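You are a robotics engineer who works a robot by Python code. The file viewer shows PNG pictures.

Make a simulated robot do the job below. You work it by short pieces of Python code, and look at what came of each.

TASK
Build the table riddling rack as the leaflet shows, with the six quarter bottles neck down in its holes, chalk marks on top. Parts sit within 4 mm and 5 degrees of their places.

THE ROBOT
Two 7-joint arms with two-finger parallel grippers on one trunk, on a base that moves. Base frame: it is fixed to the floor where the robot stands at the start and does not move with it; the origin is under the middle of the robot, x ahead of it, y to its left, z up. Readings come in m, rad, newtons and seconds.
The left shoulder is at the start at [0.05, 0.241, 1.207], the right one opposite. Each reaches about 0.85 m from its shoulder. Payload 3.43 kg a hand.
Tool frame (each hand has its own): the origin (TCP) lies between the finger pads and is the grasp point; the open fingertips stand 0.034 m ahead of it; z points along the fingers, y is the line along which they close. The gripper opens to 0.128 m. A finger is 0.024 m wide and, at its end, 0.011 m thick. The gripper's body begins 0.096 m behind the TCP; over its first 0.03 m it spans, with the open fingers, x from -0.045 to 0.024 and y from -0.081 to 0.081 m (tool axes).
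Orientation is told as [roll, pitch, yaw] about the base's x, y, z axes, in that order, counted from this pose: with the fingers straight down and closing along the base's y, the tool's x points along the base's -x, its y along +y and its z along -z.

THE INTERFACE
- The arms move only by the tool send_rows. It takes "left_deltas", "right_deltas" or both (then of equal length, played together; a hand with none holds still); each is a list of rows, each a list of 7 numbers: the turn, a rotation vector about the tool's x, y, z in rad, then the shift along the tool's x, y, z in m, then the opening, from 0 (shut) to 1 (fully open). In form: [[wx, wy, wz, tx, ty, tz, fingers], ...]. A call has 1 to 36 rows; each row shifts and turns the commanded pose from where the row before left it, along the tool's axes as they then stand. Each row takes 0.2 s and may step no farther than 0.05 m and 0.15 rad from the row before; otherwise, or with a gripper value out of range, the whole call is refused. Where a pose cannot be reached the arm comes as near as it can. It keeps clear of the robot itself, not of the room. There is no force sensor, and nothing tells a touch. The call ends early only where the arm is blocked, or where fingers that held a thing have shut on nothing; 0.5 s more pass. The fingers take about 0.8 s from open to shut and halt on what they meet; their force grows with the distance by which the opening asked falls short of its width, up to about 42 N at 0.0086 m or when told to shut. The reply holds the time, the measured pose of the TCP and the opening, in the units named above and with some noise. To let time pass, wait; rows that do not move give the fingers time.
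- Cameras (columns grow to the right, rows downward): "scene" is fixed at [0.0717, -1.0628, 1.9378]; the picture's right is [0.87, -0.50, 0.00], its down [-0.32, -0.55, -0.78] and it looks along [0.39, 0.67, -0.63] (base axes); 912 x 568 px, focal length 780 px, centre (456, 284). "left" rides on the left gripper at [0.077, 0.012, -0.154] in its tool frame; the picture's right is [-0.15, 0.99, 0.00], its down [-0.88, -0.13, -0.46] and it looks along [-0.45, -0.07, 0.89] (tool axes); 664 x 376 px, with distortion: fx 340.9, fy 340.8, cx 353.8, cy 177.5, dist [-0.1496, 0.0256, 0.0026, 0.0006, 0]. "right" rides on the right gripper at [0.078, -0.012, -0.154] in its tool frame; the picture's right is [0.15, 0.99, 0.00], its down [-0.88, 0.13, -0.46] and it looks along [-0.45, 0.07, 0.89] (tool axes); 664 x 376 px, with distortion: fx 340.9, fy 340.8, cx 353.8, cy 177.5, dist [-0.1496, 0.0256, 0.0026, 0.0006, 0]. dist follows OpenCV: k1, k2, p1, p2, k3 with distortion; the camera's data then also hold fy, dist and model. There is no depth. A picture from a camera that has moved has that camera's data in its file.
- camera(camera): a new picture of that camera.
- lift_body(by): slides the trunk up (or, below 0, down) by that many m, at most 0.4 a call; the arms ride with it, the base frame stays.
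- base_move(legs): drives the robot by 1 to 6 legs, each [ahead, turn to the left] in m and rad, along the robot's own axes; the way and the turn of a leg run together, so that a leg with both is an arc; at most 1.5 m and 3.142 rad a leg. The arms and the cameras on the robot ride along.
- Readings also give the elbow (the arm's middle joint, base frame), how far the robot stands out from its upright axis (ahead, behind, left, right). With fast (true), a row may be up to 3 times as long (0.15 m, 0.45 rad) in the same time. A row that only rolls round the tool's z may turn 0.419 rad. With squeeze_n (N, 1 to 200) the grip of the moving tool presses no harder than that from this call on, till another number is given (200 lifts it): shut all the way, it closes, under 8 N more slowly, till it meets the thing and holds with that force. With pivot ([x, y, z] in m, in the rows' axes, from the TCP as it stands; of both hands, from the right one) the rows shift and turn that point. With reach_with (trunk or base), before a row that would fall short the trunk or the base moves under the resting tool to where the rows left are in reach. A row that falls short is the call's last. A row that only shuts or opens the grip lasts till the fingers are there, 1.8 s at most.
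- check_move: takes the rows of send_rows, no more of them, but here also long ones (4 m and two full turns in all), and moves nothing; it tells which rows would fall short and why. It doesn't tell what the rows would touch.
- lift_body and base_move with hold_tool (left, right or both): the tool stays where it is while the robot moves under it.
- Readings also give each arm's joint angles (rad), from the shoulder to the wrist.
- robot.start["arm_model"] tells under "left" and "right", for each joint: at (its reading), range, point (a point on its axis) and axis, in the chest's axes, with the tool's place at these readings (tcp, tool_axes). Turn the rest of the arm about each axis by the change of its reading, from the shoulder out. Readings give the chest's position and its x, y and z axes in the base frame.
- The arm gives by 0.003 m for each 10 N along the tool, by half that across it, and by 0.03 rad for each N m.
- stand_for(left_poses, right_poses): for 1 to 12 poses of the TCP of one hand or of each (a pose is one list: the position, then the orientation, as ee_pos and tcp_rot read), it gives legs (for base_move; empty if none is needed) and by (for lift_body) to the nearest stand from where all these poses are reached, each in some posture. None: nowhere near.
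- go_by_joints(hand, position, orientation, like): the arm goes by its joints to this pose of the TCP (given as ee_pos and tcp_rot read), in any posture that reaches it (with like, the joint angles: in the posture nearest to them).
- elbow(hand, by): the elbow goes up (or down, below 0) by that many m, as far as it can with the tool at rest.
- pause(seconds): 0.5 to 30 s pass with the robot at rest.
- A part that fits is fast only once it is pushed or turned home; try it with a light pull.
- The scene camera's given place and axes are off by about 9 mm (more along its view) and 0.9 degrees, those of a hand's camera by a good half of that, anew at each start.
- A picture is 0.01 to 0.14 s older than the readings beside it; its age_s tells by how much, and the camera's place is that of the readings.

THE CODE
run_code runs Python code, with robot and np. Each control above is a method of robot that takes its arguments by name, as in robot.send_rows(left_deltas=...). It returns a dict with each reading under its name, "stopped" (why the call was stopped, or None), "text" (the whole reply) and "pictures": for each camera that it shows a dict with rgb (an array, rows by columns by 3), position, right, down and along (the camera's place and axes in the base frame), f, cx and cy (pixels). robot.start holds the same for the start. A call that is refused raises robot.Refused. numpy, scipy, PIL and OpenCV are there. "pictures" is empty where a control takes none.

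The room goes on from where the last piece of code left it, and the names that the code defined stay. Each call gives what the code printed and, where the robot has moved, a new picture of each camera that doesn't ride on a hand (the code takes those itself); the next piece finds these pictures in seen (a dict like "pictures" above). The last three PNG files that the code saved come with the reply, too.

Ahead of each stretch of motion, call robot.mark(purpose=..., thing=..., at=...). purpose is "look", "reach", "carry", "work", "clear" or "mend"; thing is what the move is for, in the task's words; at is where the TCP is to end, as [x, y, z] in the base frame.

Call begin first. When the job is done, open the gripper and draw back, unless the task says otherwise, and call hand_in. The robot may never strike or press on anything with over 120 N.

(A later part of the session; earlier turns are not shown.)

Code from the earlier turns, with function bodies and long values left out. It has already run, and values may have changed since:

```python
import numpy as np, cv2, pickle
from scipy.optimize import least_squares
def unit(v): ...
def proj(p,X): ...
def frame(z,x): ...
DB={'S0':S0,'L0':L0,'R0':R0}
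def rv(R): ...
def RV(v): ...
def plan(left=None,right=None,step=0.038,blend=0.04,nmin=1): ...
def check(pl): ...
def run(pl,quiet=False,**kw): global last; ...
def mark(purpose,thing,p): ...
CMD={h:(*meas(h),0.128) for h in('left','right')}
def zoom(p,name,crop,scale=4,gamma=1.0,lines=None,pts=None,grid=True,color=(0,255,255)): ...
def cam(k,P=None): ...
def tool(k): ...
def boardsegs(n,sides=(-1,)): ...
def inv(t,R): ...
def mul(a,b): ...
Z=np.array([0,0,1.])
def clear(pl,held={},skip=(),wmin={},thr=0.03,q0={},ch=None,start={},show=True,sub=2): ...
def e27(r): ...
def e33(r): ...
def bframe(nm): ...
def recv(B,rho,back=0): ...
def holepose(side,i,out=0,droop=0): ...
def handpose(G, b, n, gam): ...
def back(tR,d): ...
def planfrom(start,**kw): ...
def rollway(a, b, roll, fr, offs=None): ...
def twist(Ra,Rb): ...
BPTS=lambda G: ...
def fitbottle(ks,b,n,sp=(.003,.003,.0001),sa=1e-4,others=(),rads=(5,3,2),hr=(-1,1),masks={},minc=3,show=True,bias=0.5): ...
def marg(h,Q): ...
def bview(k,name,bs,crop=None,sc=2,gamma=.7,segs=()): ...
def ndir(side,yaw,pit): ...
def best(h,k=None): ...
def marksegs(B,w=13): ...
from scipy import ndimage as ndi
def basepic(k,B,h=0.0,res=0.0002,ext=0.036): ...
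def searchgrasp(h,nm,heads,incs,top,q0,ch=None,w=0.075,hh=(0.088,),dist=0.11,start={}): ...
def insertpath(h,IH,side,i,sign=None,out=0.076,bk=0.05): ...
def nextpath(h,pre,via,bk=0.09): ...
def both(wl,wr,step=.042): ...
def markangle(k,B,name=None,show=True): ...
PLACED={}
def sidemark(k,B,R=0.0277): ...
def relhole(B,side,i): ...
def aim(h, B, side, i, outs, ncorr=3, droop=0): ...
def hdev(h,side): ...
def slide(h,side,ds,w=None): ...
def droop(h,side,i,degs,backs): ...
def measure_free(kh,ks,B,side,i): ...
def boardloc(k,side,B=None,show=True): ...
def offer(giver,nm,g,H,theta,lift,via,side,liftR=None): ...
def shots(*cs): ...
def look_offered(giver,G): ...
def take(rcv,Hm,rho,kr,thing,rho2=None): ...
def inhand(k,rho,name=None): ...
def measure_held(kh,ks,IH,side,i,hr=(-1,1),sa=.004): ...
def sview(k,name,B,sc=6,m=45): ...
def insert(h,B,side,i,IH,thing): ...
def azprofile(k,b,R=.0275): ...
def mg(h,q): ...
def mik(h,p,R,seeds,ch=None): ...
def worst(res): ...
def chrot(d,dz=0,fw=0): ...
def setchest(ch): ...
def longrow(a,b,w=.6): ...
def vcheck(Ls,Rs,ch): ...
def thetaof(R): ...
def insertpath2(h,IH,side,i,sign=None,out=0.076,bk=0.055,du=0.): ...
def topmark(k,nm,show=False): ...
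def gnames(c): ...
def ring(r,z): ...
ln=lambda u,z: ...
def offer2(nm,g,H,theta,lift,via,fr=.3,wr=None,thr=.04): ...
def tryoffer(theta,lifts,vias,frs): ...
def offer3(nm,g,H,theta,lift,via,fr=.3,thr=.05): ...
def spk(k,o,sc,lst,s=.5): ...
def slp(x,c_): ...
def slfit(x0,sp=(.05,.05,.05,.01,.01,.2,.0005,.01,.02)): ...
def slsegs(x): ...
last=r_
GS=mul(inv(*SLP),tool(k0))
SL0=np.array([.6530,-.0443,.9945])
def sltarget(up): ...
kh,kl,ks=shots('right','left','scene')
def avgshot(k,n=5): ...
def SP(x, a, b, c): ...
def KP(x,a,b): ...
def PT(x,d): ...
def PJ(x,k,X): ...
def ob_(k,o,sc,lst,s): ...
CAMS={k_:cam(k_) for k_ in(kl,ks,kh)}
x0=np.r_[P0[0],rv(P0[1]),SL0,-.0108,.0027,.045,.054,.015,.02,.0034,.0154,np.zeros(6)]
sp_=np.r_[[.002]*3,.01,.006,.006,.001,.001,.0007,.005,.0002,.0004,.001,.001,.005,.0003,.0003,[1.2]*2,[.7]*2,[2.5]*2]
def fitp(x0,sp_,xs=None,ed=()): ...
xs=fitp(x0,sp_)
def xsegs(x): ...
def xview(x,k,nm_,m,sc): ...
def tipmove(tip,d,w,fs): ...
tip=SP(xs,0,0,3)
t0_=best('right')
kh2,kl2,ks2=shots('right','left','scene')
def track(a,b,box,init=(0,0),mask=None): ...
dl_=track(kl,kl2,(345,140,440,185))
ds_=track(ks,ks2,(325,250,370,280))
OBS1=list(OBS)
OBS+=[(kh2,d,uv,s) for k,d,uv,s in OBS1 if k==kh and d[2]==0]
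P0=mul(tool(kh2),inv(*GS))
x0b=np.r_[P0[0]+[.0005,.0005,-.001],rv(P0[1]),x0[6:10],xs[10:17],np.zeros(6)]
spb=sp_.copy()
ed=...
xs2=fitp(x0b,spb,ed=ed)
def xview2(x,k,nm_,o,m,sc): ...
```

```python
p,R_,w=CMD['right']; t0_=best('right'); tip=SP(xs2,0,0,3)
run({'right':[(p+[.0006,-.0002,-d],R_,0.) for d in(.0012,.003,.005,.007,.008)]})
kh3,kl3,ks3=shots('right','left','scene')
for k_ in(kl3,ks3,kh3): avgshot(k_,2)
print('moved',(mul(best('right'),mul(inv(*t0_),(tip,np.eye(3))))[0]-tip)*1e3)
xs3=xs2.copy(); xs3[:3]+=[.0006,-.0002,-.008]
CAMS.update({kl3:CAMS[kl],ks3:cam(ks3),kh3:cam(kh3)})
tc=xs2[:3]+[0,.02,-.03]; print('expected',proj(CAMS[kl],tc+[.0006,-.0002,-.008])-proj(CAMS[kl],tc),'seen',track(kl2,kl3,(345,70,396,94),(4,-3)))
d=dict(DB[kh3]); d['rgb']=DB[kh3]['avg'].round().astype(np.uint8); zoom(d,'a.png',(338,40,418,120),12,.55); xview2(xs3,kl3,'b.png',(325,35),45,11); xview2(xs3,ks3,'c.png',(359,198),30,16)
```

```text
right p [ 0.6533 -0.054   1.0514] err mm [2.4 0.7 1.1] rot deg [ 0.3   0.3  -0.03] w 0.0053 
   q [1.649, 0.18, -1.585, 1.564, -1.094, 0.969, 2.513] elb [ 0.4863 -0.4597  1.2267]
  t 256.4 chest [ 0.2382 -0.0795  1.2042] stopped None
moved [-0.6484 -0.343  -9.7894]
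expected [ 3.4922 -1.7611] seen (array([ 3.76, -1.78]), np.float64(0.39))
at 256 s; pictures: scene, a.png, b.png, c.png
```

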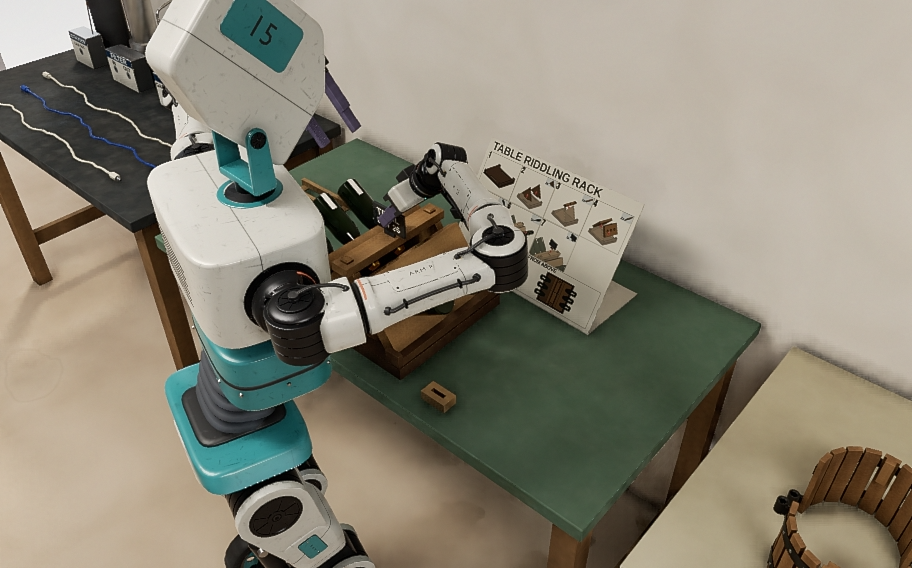

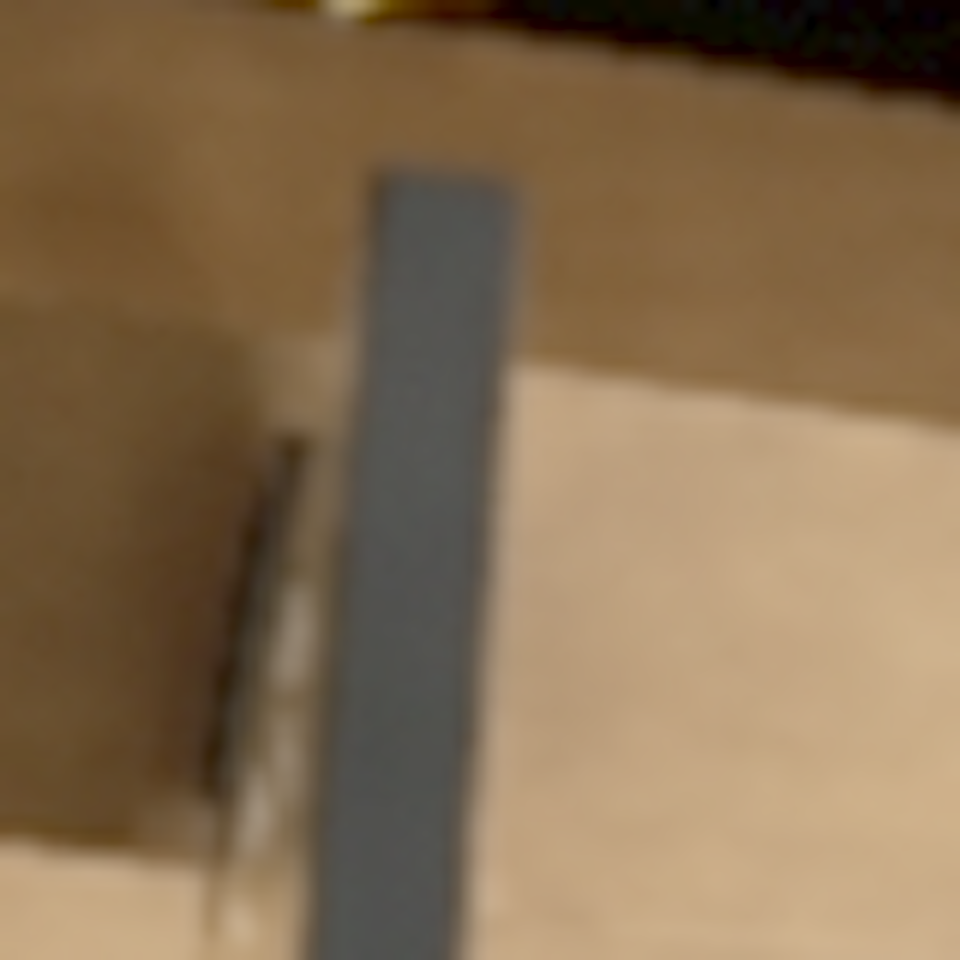

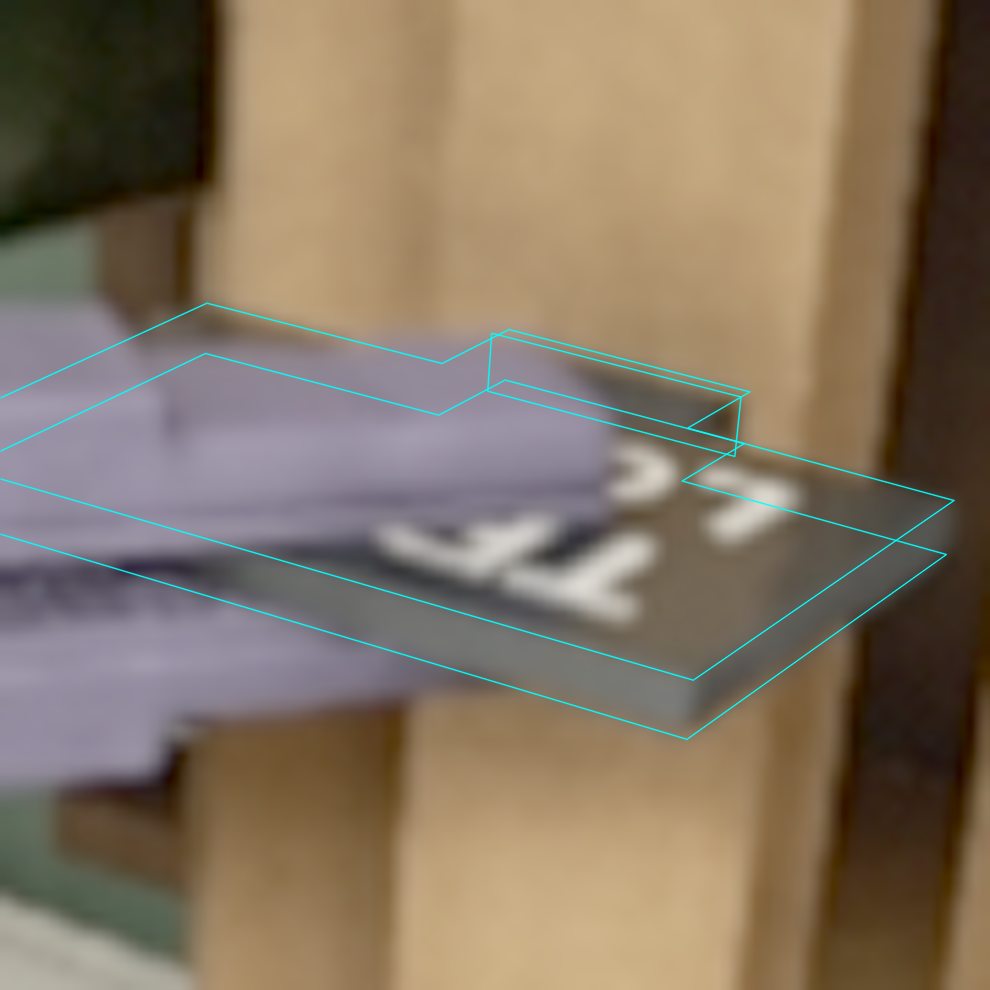

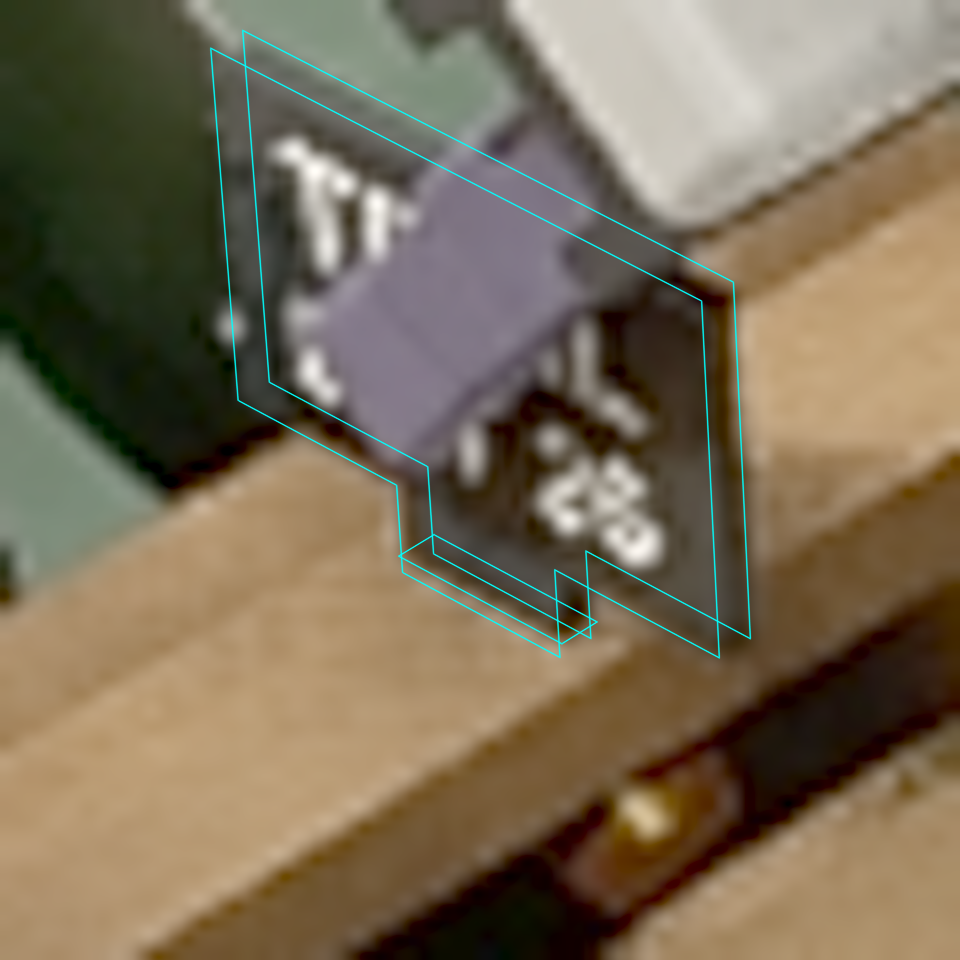

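```python
p,R_,w=CMD['right']; t0_=best('right')
mark('work','slate',t0_[0]-[0,0,.0113])
run({'right':[(p+[0,0,-d],R_,0.) for d in(.002,.0055,.009,.012,.0142,.0153)]})
kh4,kl4,ks4=shots('right','left','scene')
for k_ in(kl4,ks4,kh4): avgshot(k_,1)
print('moved',(best('right')[0]-t0_[0])*1e3)
xs4=xs3.copy(); xs4[:3]+=[0,0,-.0113]
CAMS.update({kl4:CAMS[kl],ks4:cam(ks4),kh4:cam(kh4)})
tc=xs3[:3]+[0,.02,-.03]; print('expected',proj(CAMS[kl],tc+[0,0,-.0113])-proj(CAMS[kl],tc),'seen',track(kl3,kl4,(355,72,398,92),(5,-3)))
d=dict(DB[kh4]); d['rgb']=DB[kh4]['avg'].round().astype(np.uint8); zoom(d,'a.png',(318,40,428,170),7,.55); xview2(xs4,kl4,'b.png',(325,35),50,10); xview2(xs4,ks4,'c.png',(359,198),30,16)
```

```text
right p [ 0.6526 -0.0544  1.0416] err mm [1.8 0.3 6.6] rot deg [ 0.53  0.25 -0.07] w 0.0053 
   q [1.632, 0.178, -1.599, 1.566, -1.108, 0.949, 2.508] elb [ 0.487  -0.4573  1.2214]
  t 257.7 chest [ 0.2376 -0.0796  1.2044] stopped None
moved [-0.749   0.1791 -8.8972]
expected [ 5.0245 -3.0524] seen (array([ 5.28, -2.34]), np.float64(0.36))
at 258 s; pictures: scene, a.png, b.png, c.png
```

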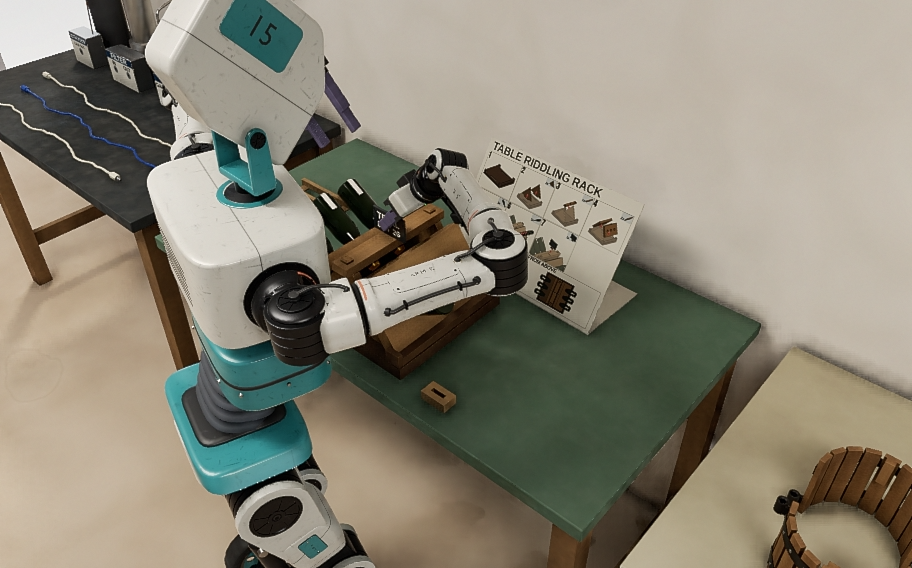

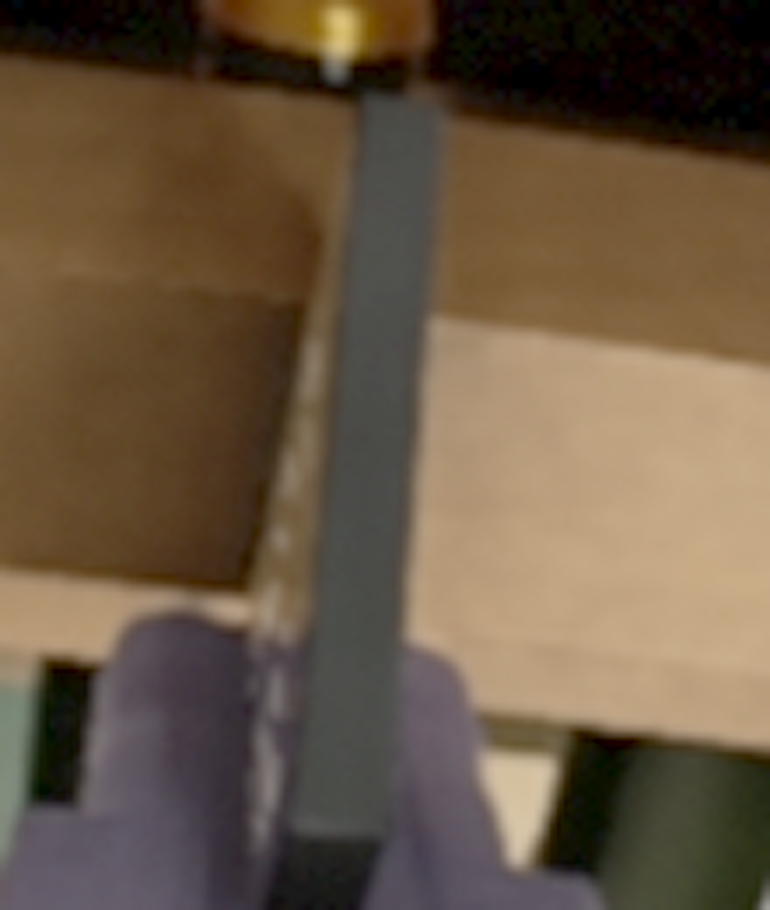

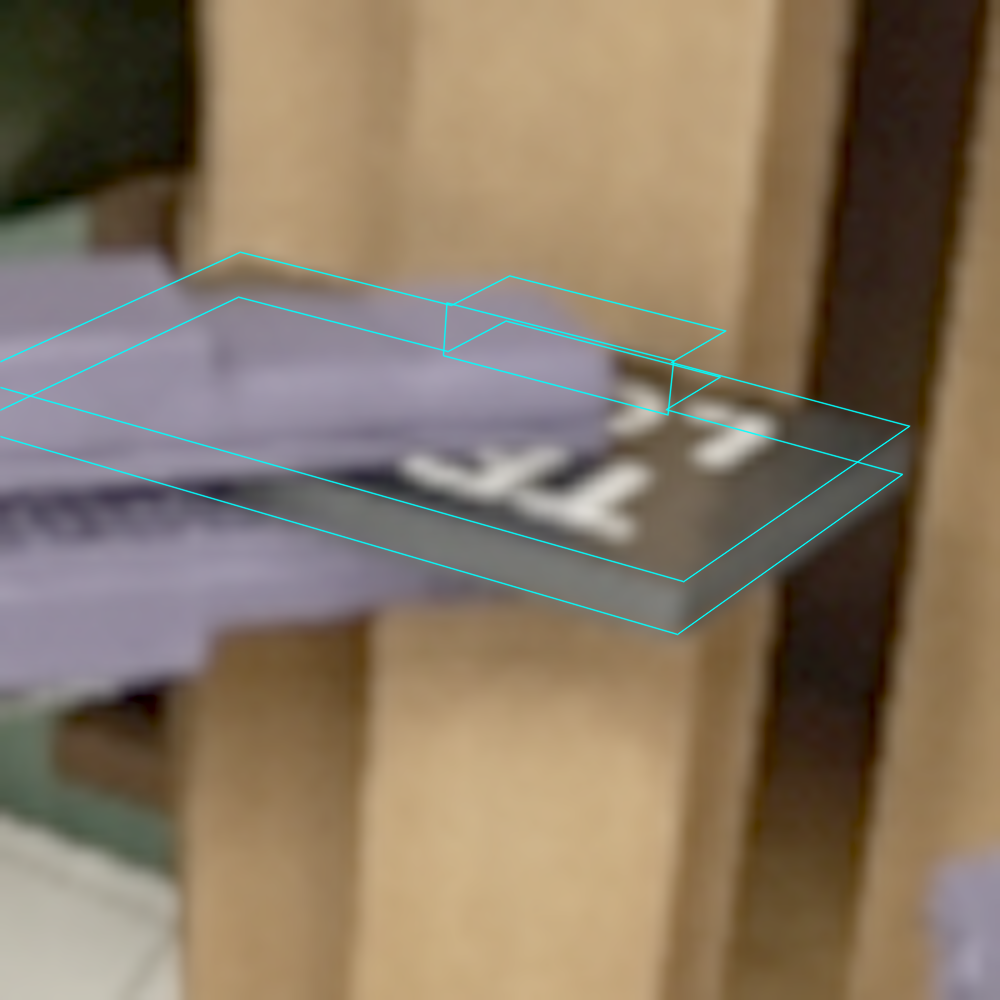

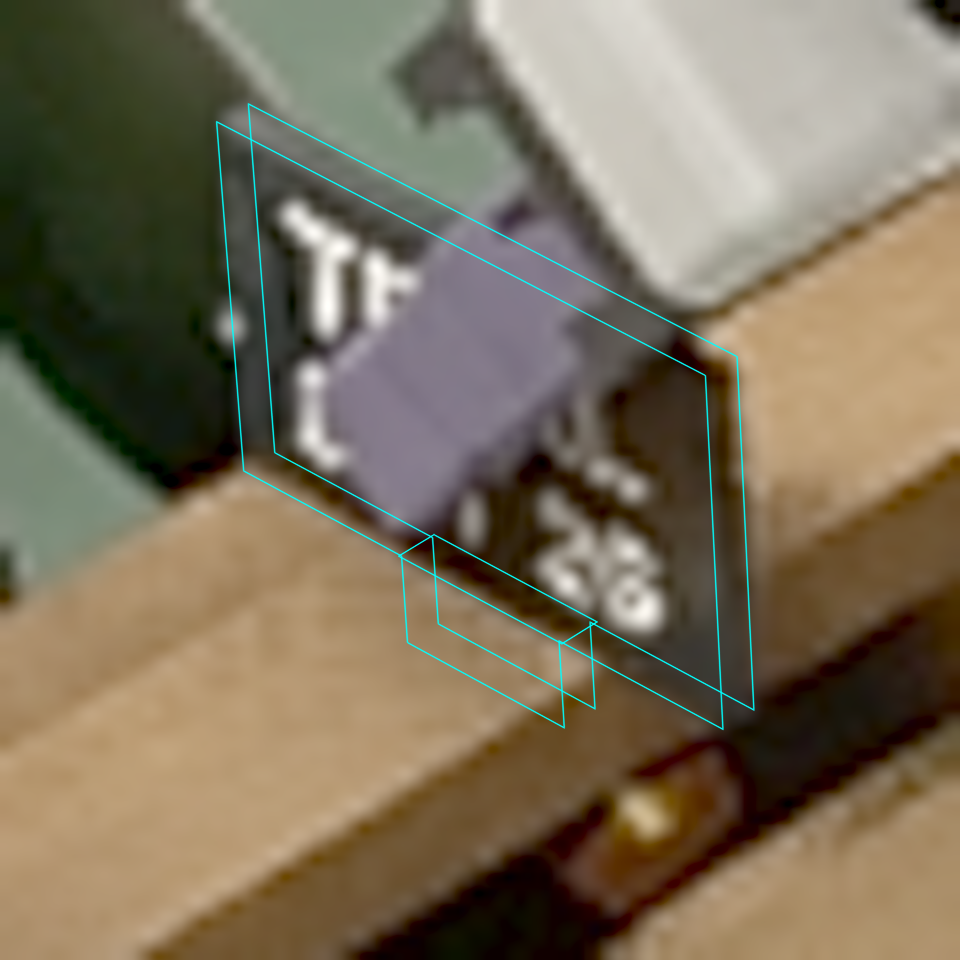

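```python
p,R_,w=CMD['right']; i_=np.radians(18); Re=frame(np.array([0,np.sin(i_),-np.cos(i_)]),-Z); pe=np.array([.615,-.29,1.19])
mark('clear','slate',pe)
p1=p+[0,0,.0045]
run({'right':[(p+[0,0,.003],R_,0.),(p1,R_,0.),(p1,R_,.035)]},quiet=True); print(last['right_grip_width'])
assert last['right_grip_width']>.025
pl=plan(right=[(p1+[0,-.04,.075],R_,.05),(pe,Re,.115)],blend=[.04],step=.04)
qq,res=clear(pl,thr=.06); tx=check(pl); print(tx); assert 'every row' in tx
run(pl)
kh,kl5,ks=shots('right','left','scene')
bview(kh,'a.png',[],sc=1.6); bview(kl5,'b.png',[],sc=1.6); zoom(DB[ks],'c.png',(290,160,530,420),4,.75)
```

```text
0.0354
right maxerr 0.0002 q [ 2.01  0.55 -1.51  1.56 -0.96  1.64  2.36] margins [0.96 0.59 0.97 0.91 1.75 0.37 0.49] elb [ 0.393 -0.543  1.322]
  clear: r.fing-ridge 15mm@0.5; r.upper-chest 34mm@0.5; r.fing-BR 58mm@0.5; r.fing-BL 58mm@0.5 | rows 10
every row is in reach
right p [ 0.6176 -0.289   1.1912] err mm [2.6 1.  1.2] rot deg [ 0.39  0.22 -0.05] w 0.1153 
   q [2.004, 0.545, -1.499, 1.546, -0.955, 1.646, 2.353] elb [ 0.3983 -0.5423  1.3214]
  t 261.3 chest [ 0.2381 -0.0795  1.2042] stopped None
at 261 s; pictures: scene, a.png, b.png, c.png
```

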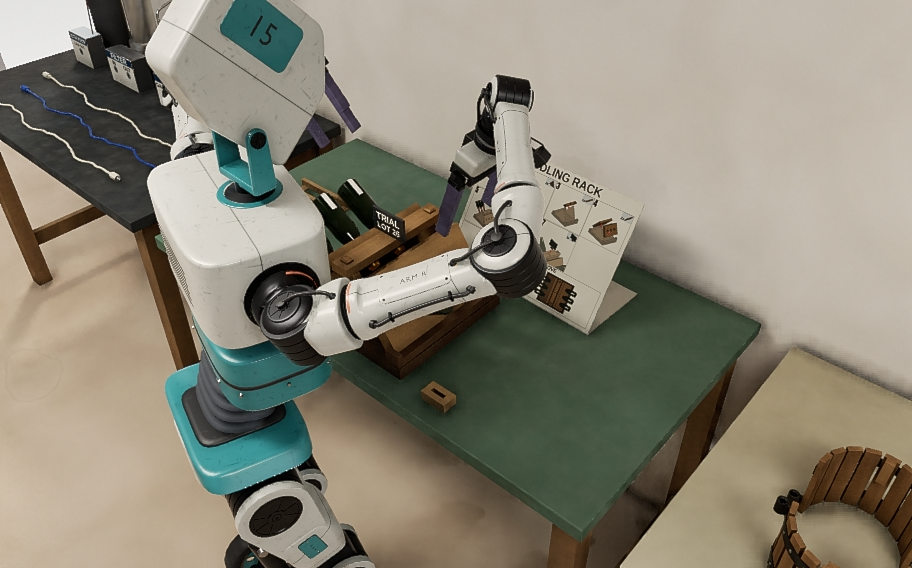

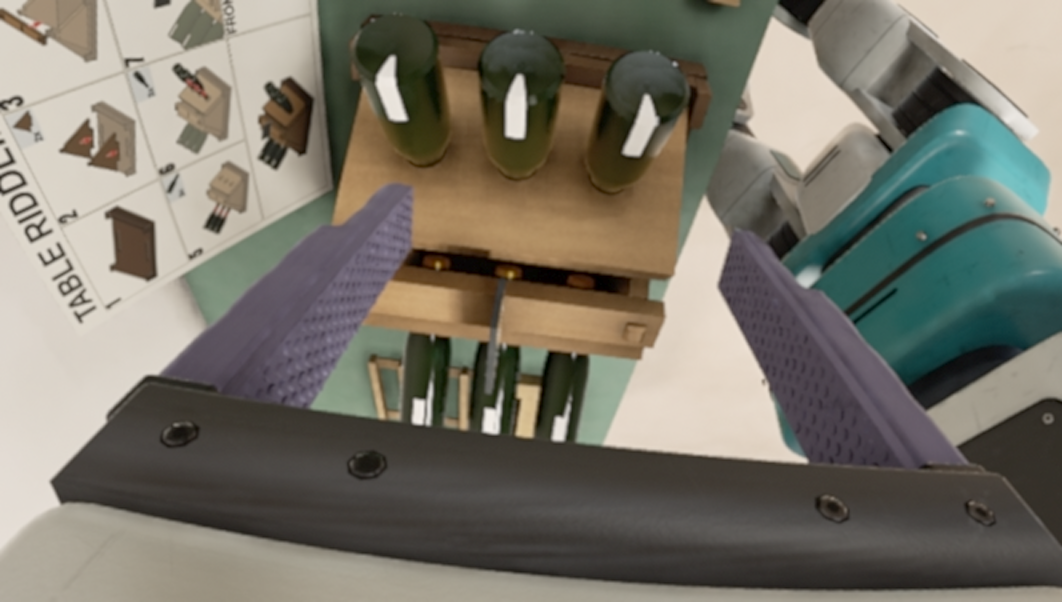

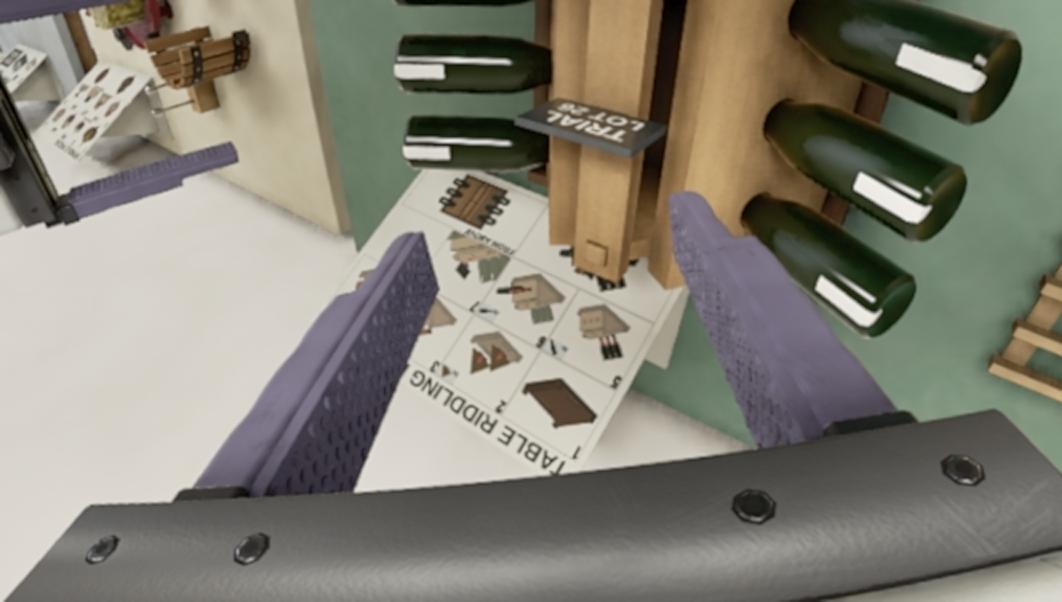

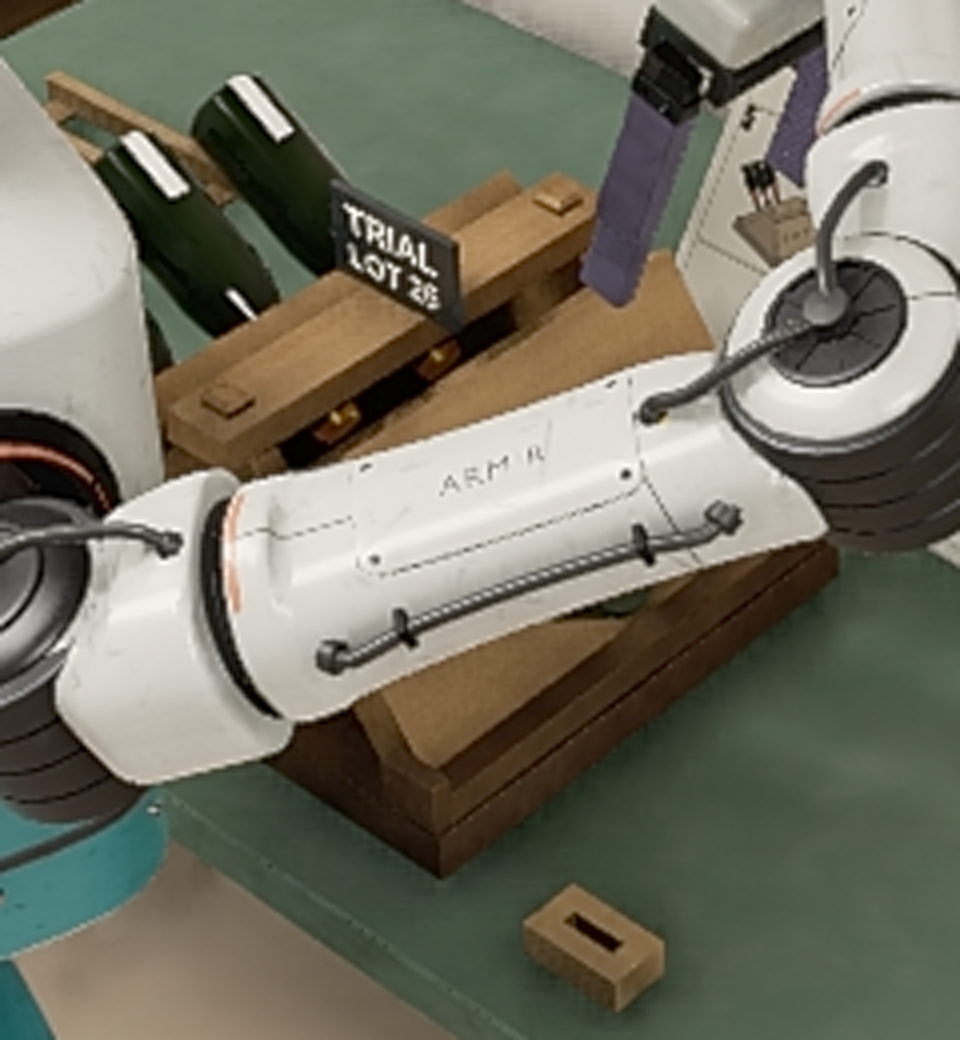

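```python
for n_b in('b3','b2','b1'):
    b_,n_=topmark(kh,n_b,True); markangle(kh,(b_,frame(n_,Z)))
for n_b in('b6','b4','b5','b3','b2'): topmark(kl5,n_b,True)
CAMS.update({kl5:CAMS[kl],ks:cam(ks),kh:cam(kh)})
xview2(xs4,kl5,'a.png',(318,25),52,9); xview2(xs4,ks,'b.png',(359,198),30,15)
bview(kh,'c.png',[(P[0],P[1][:,2]) for P in PLACED.values()],(190,0,470,280),3.5,segs=boardsegs('BR'))
print(last['left_grip_width'],last['right_grip_width'])
```

```text
R95 55 res -0.77 0.8  shift mm [ 0.64 -2.32 -1.42] tilt deg [-0.04 -0.   -0.  ]
R95 b3 edges [-14.   13.8] centre -0.1
mark: by centre -0.0, by stroke 4.4 deg; wedge 27.8
   R95 60 res -0.64 0.59  shift mm [ 0.75 -0.43 -0.18] tilt deg [-0.01  0.03  0.05]
R95 b2 edges [-14.5  13. ] centre -0.8
mark: by centre -0.8, by stroke -0.9 deg; wedge 28.1
   R95 54 res -0.78 0.71  shift mm [ 0.12 -2.03 -1.24] tilt deg [-0.05 -0.   -0.  ]
R95 b1 edges [-13.5  13.5] centre 0.0
mark: by centre 1.5, by stroke -3.6 deg; wedge 29.2
   L95 43 res -1.13 0.45  shift mm [ 0.31  0.11 -0.47] tilt deg [-0.06 -0.05  0.08]
L95 b6 edges [-14.  13.] centre -0.5
   L95 74 res -0.84 0.43  shift mm [ 0.57  0.55 -0.29] tilt deg [-0.04 -0.08  0.13]
L95 b4 edges [-12.5  14. ] centre 0.8
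   L95 72 res -0.83 0.28  shift mm [ 0.68  0.97 -0.21] tilt deg [ 0.02  0.04 -0.06]
L95 b5 edges [-10.8  15.5] centre 2.4
   L95 57 res -0.61 0.67  shift mm [-1.18 -1.5   0.85] tilt deg [0.01 0.01 0.01]
L95 b3 edges [-15.2  12.8] centre -1.2
   L95 66 res -0.86 0.46  shift mm [ 0.07  0.15 -0.6 ] tilt deg [-0.    0.    0.01]
L95 b2 edges [-14.3  13.2] centre -0.5
0.0849 0.1153
at 261 s; pictures: a.png, b.png, c.png
```

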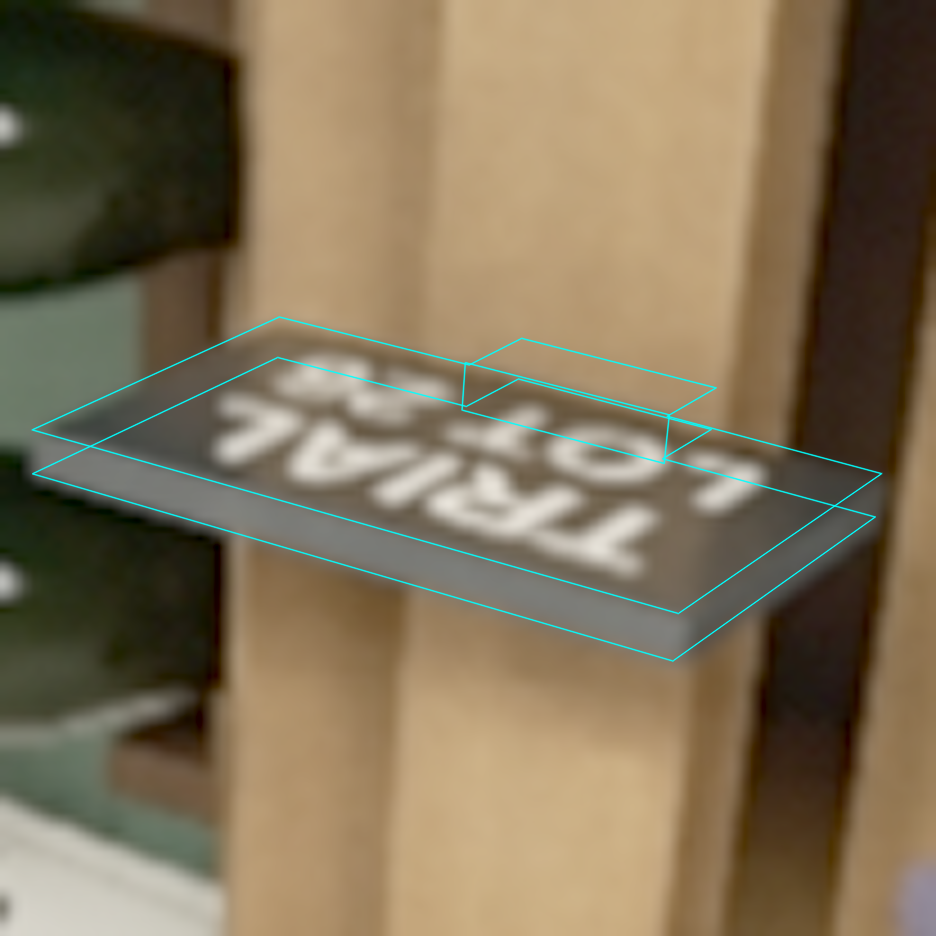

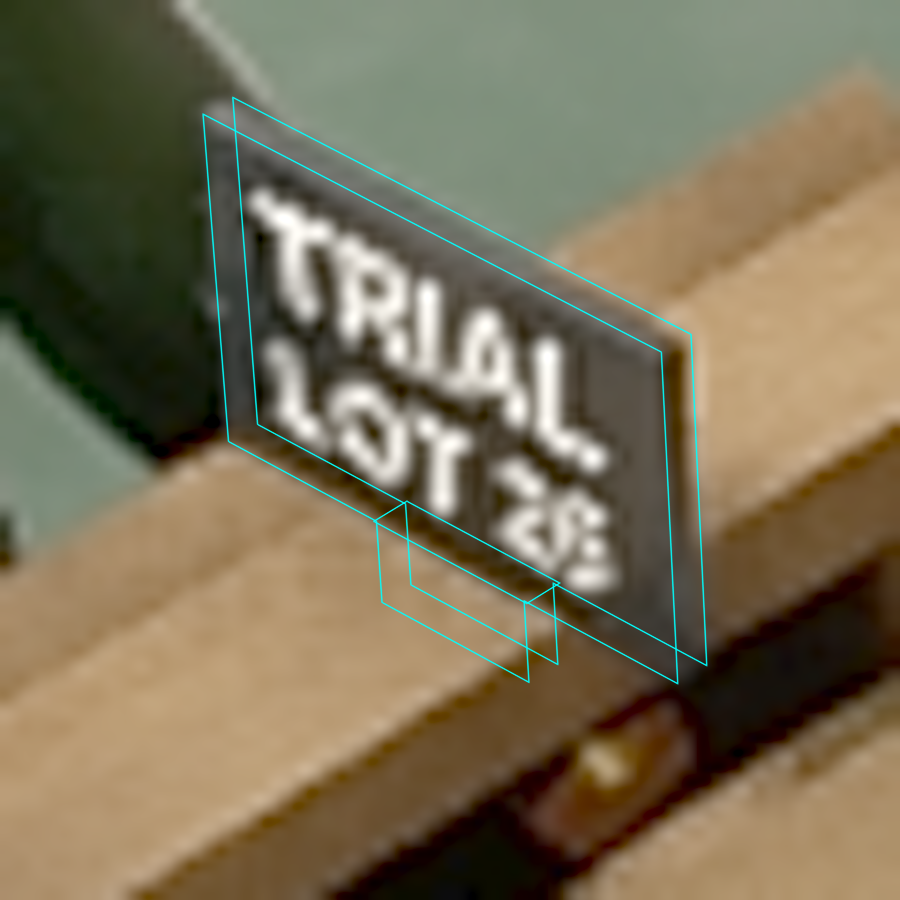

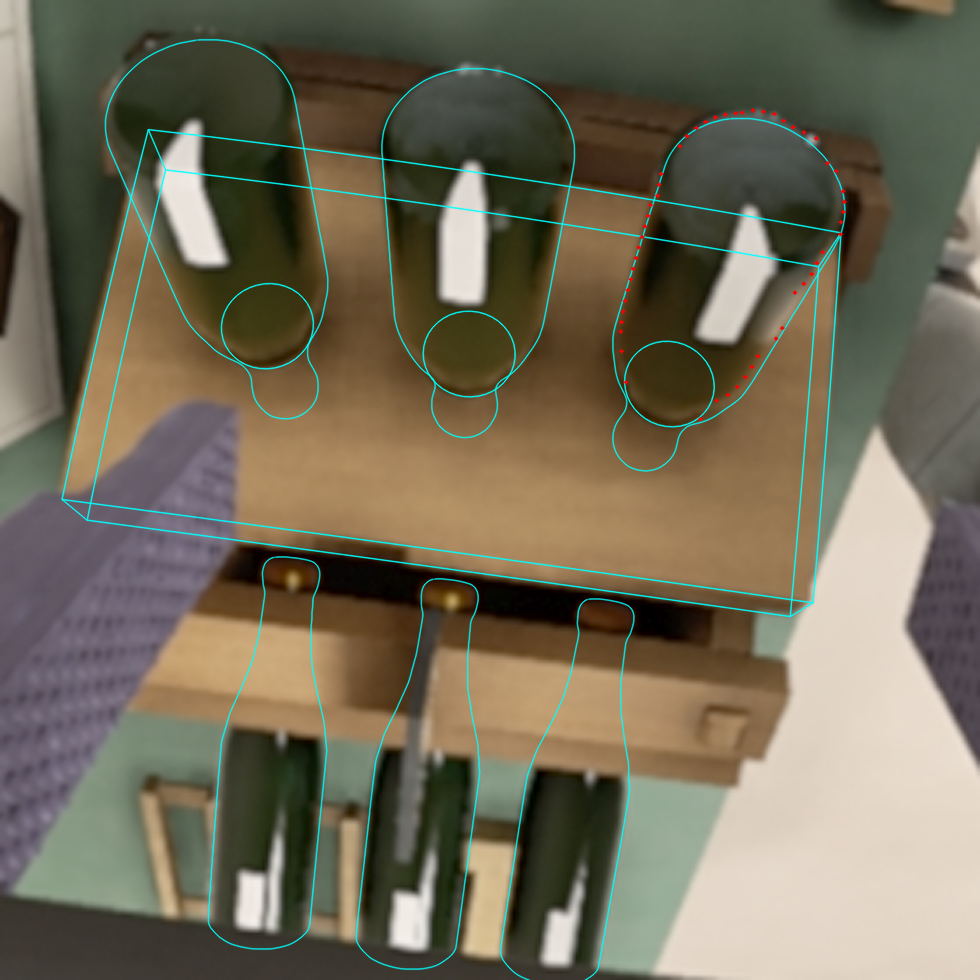

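Request:
hand_in()

```text
Handed in.
```

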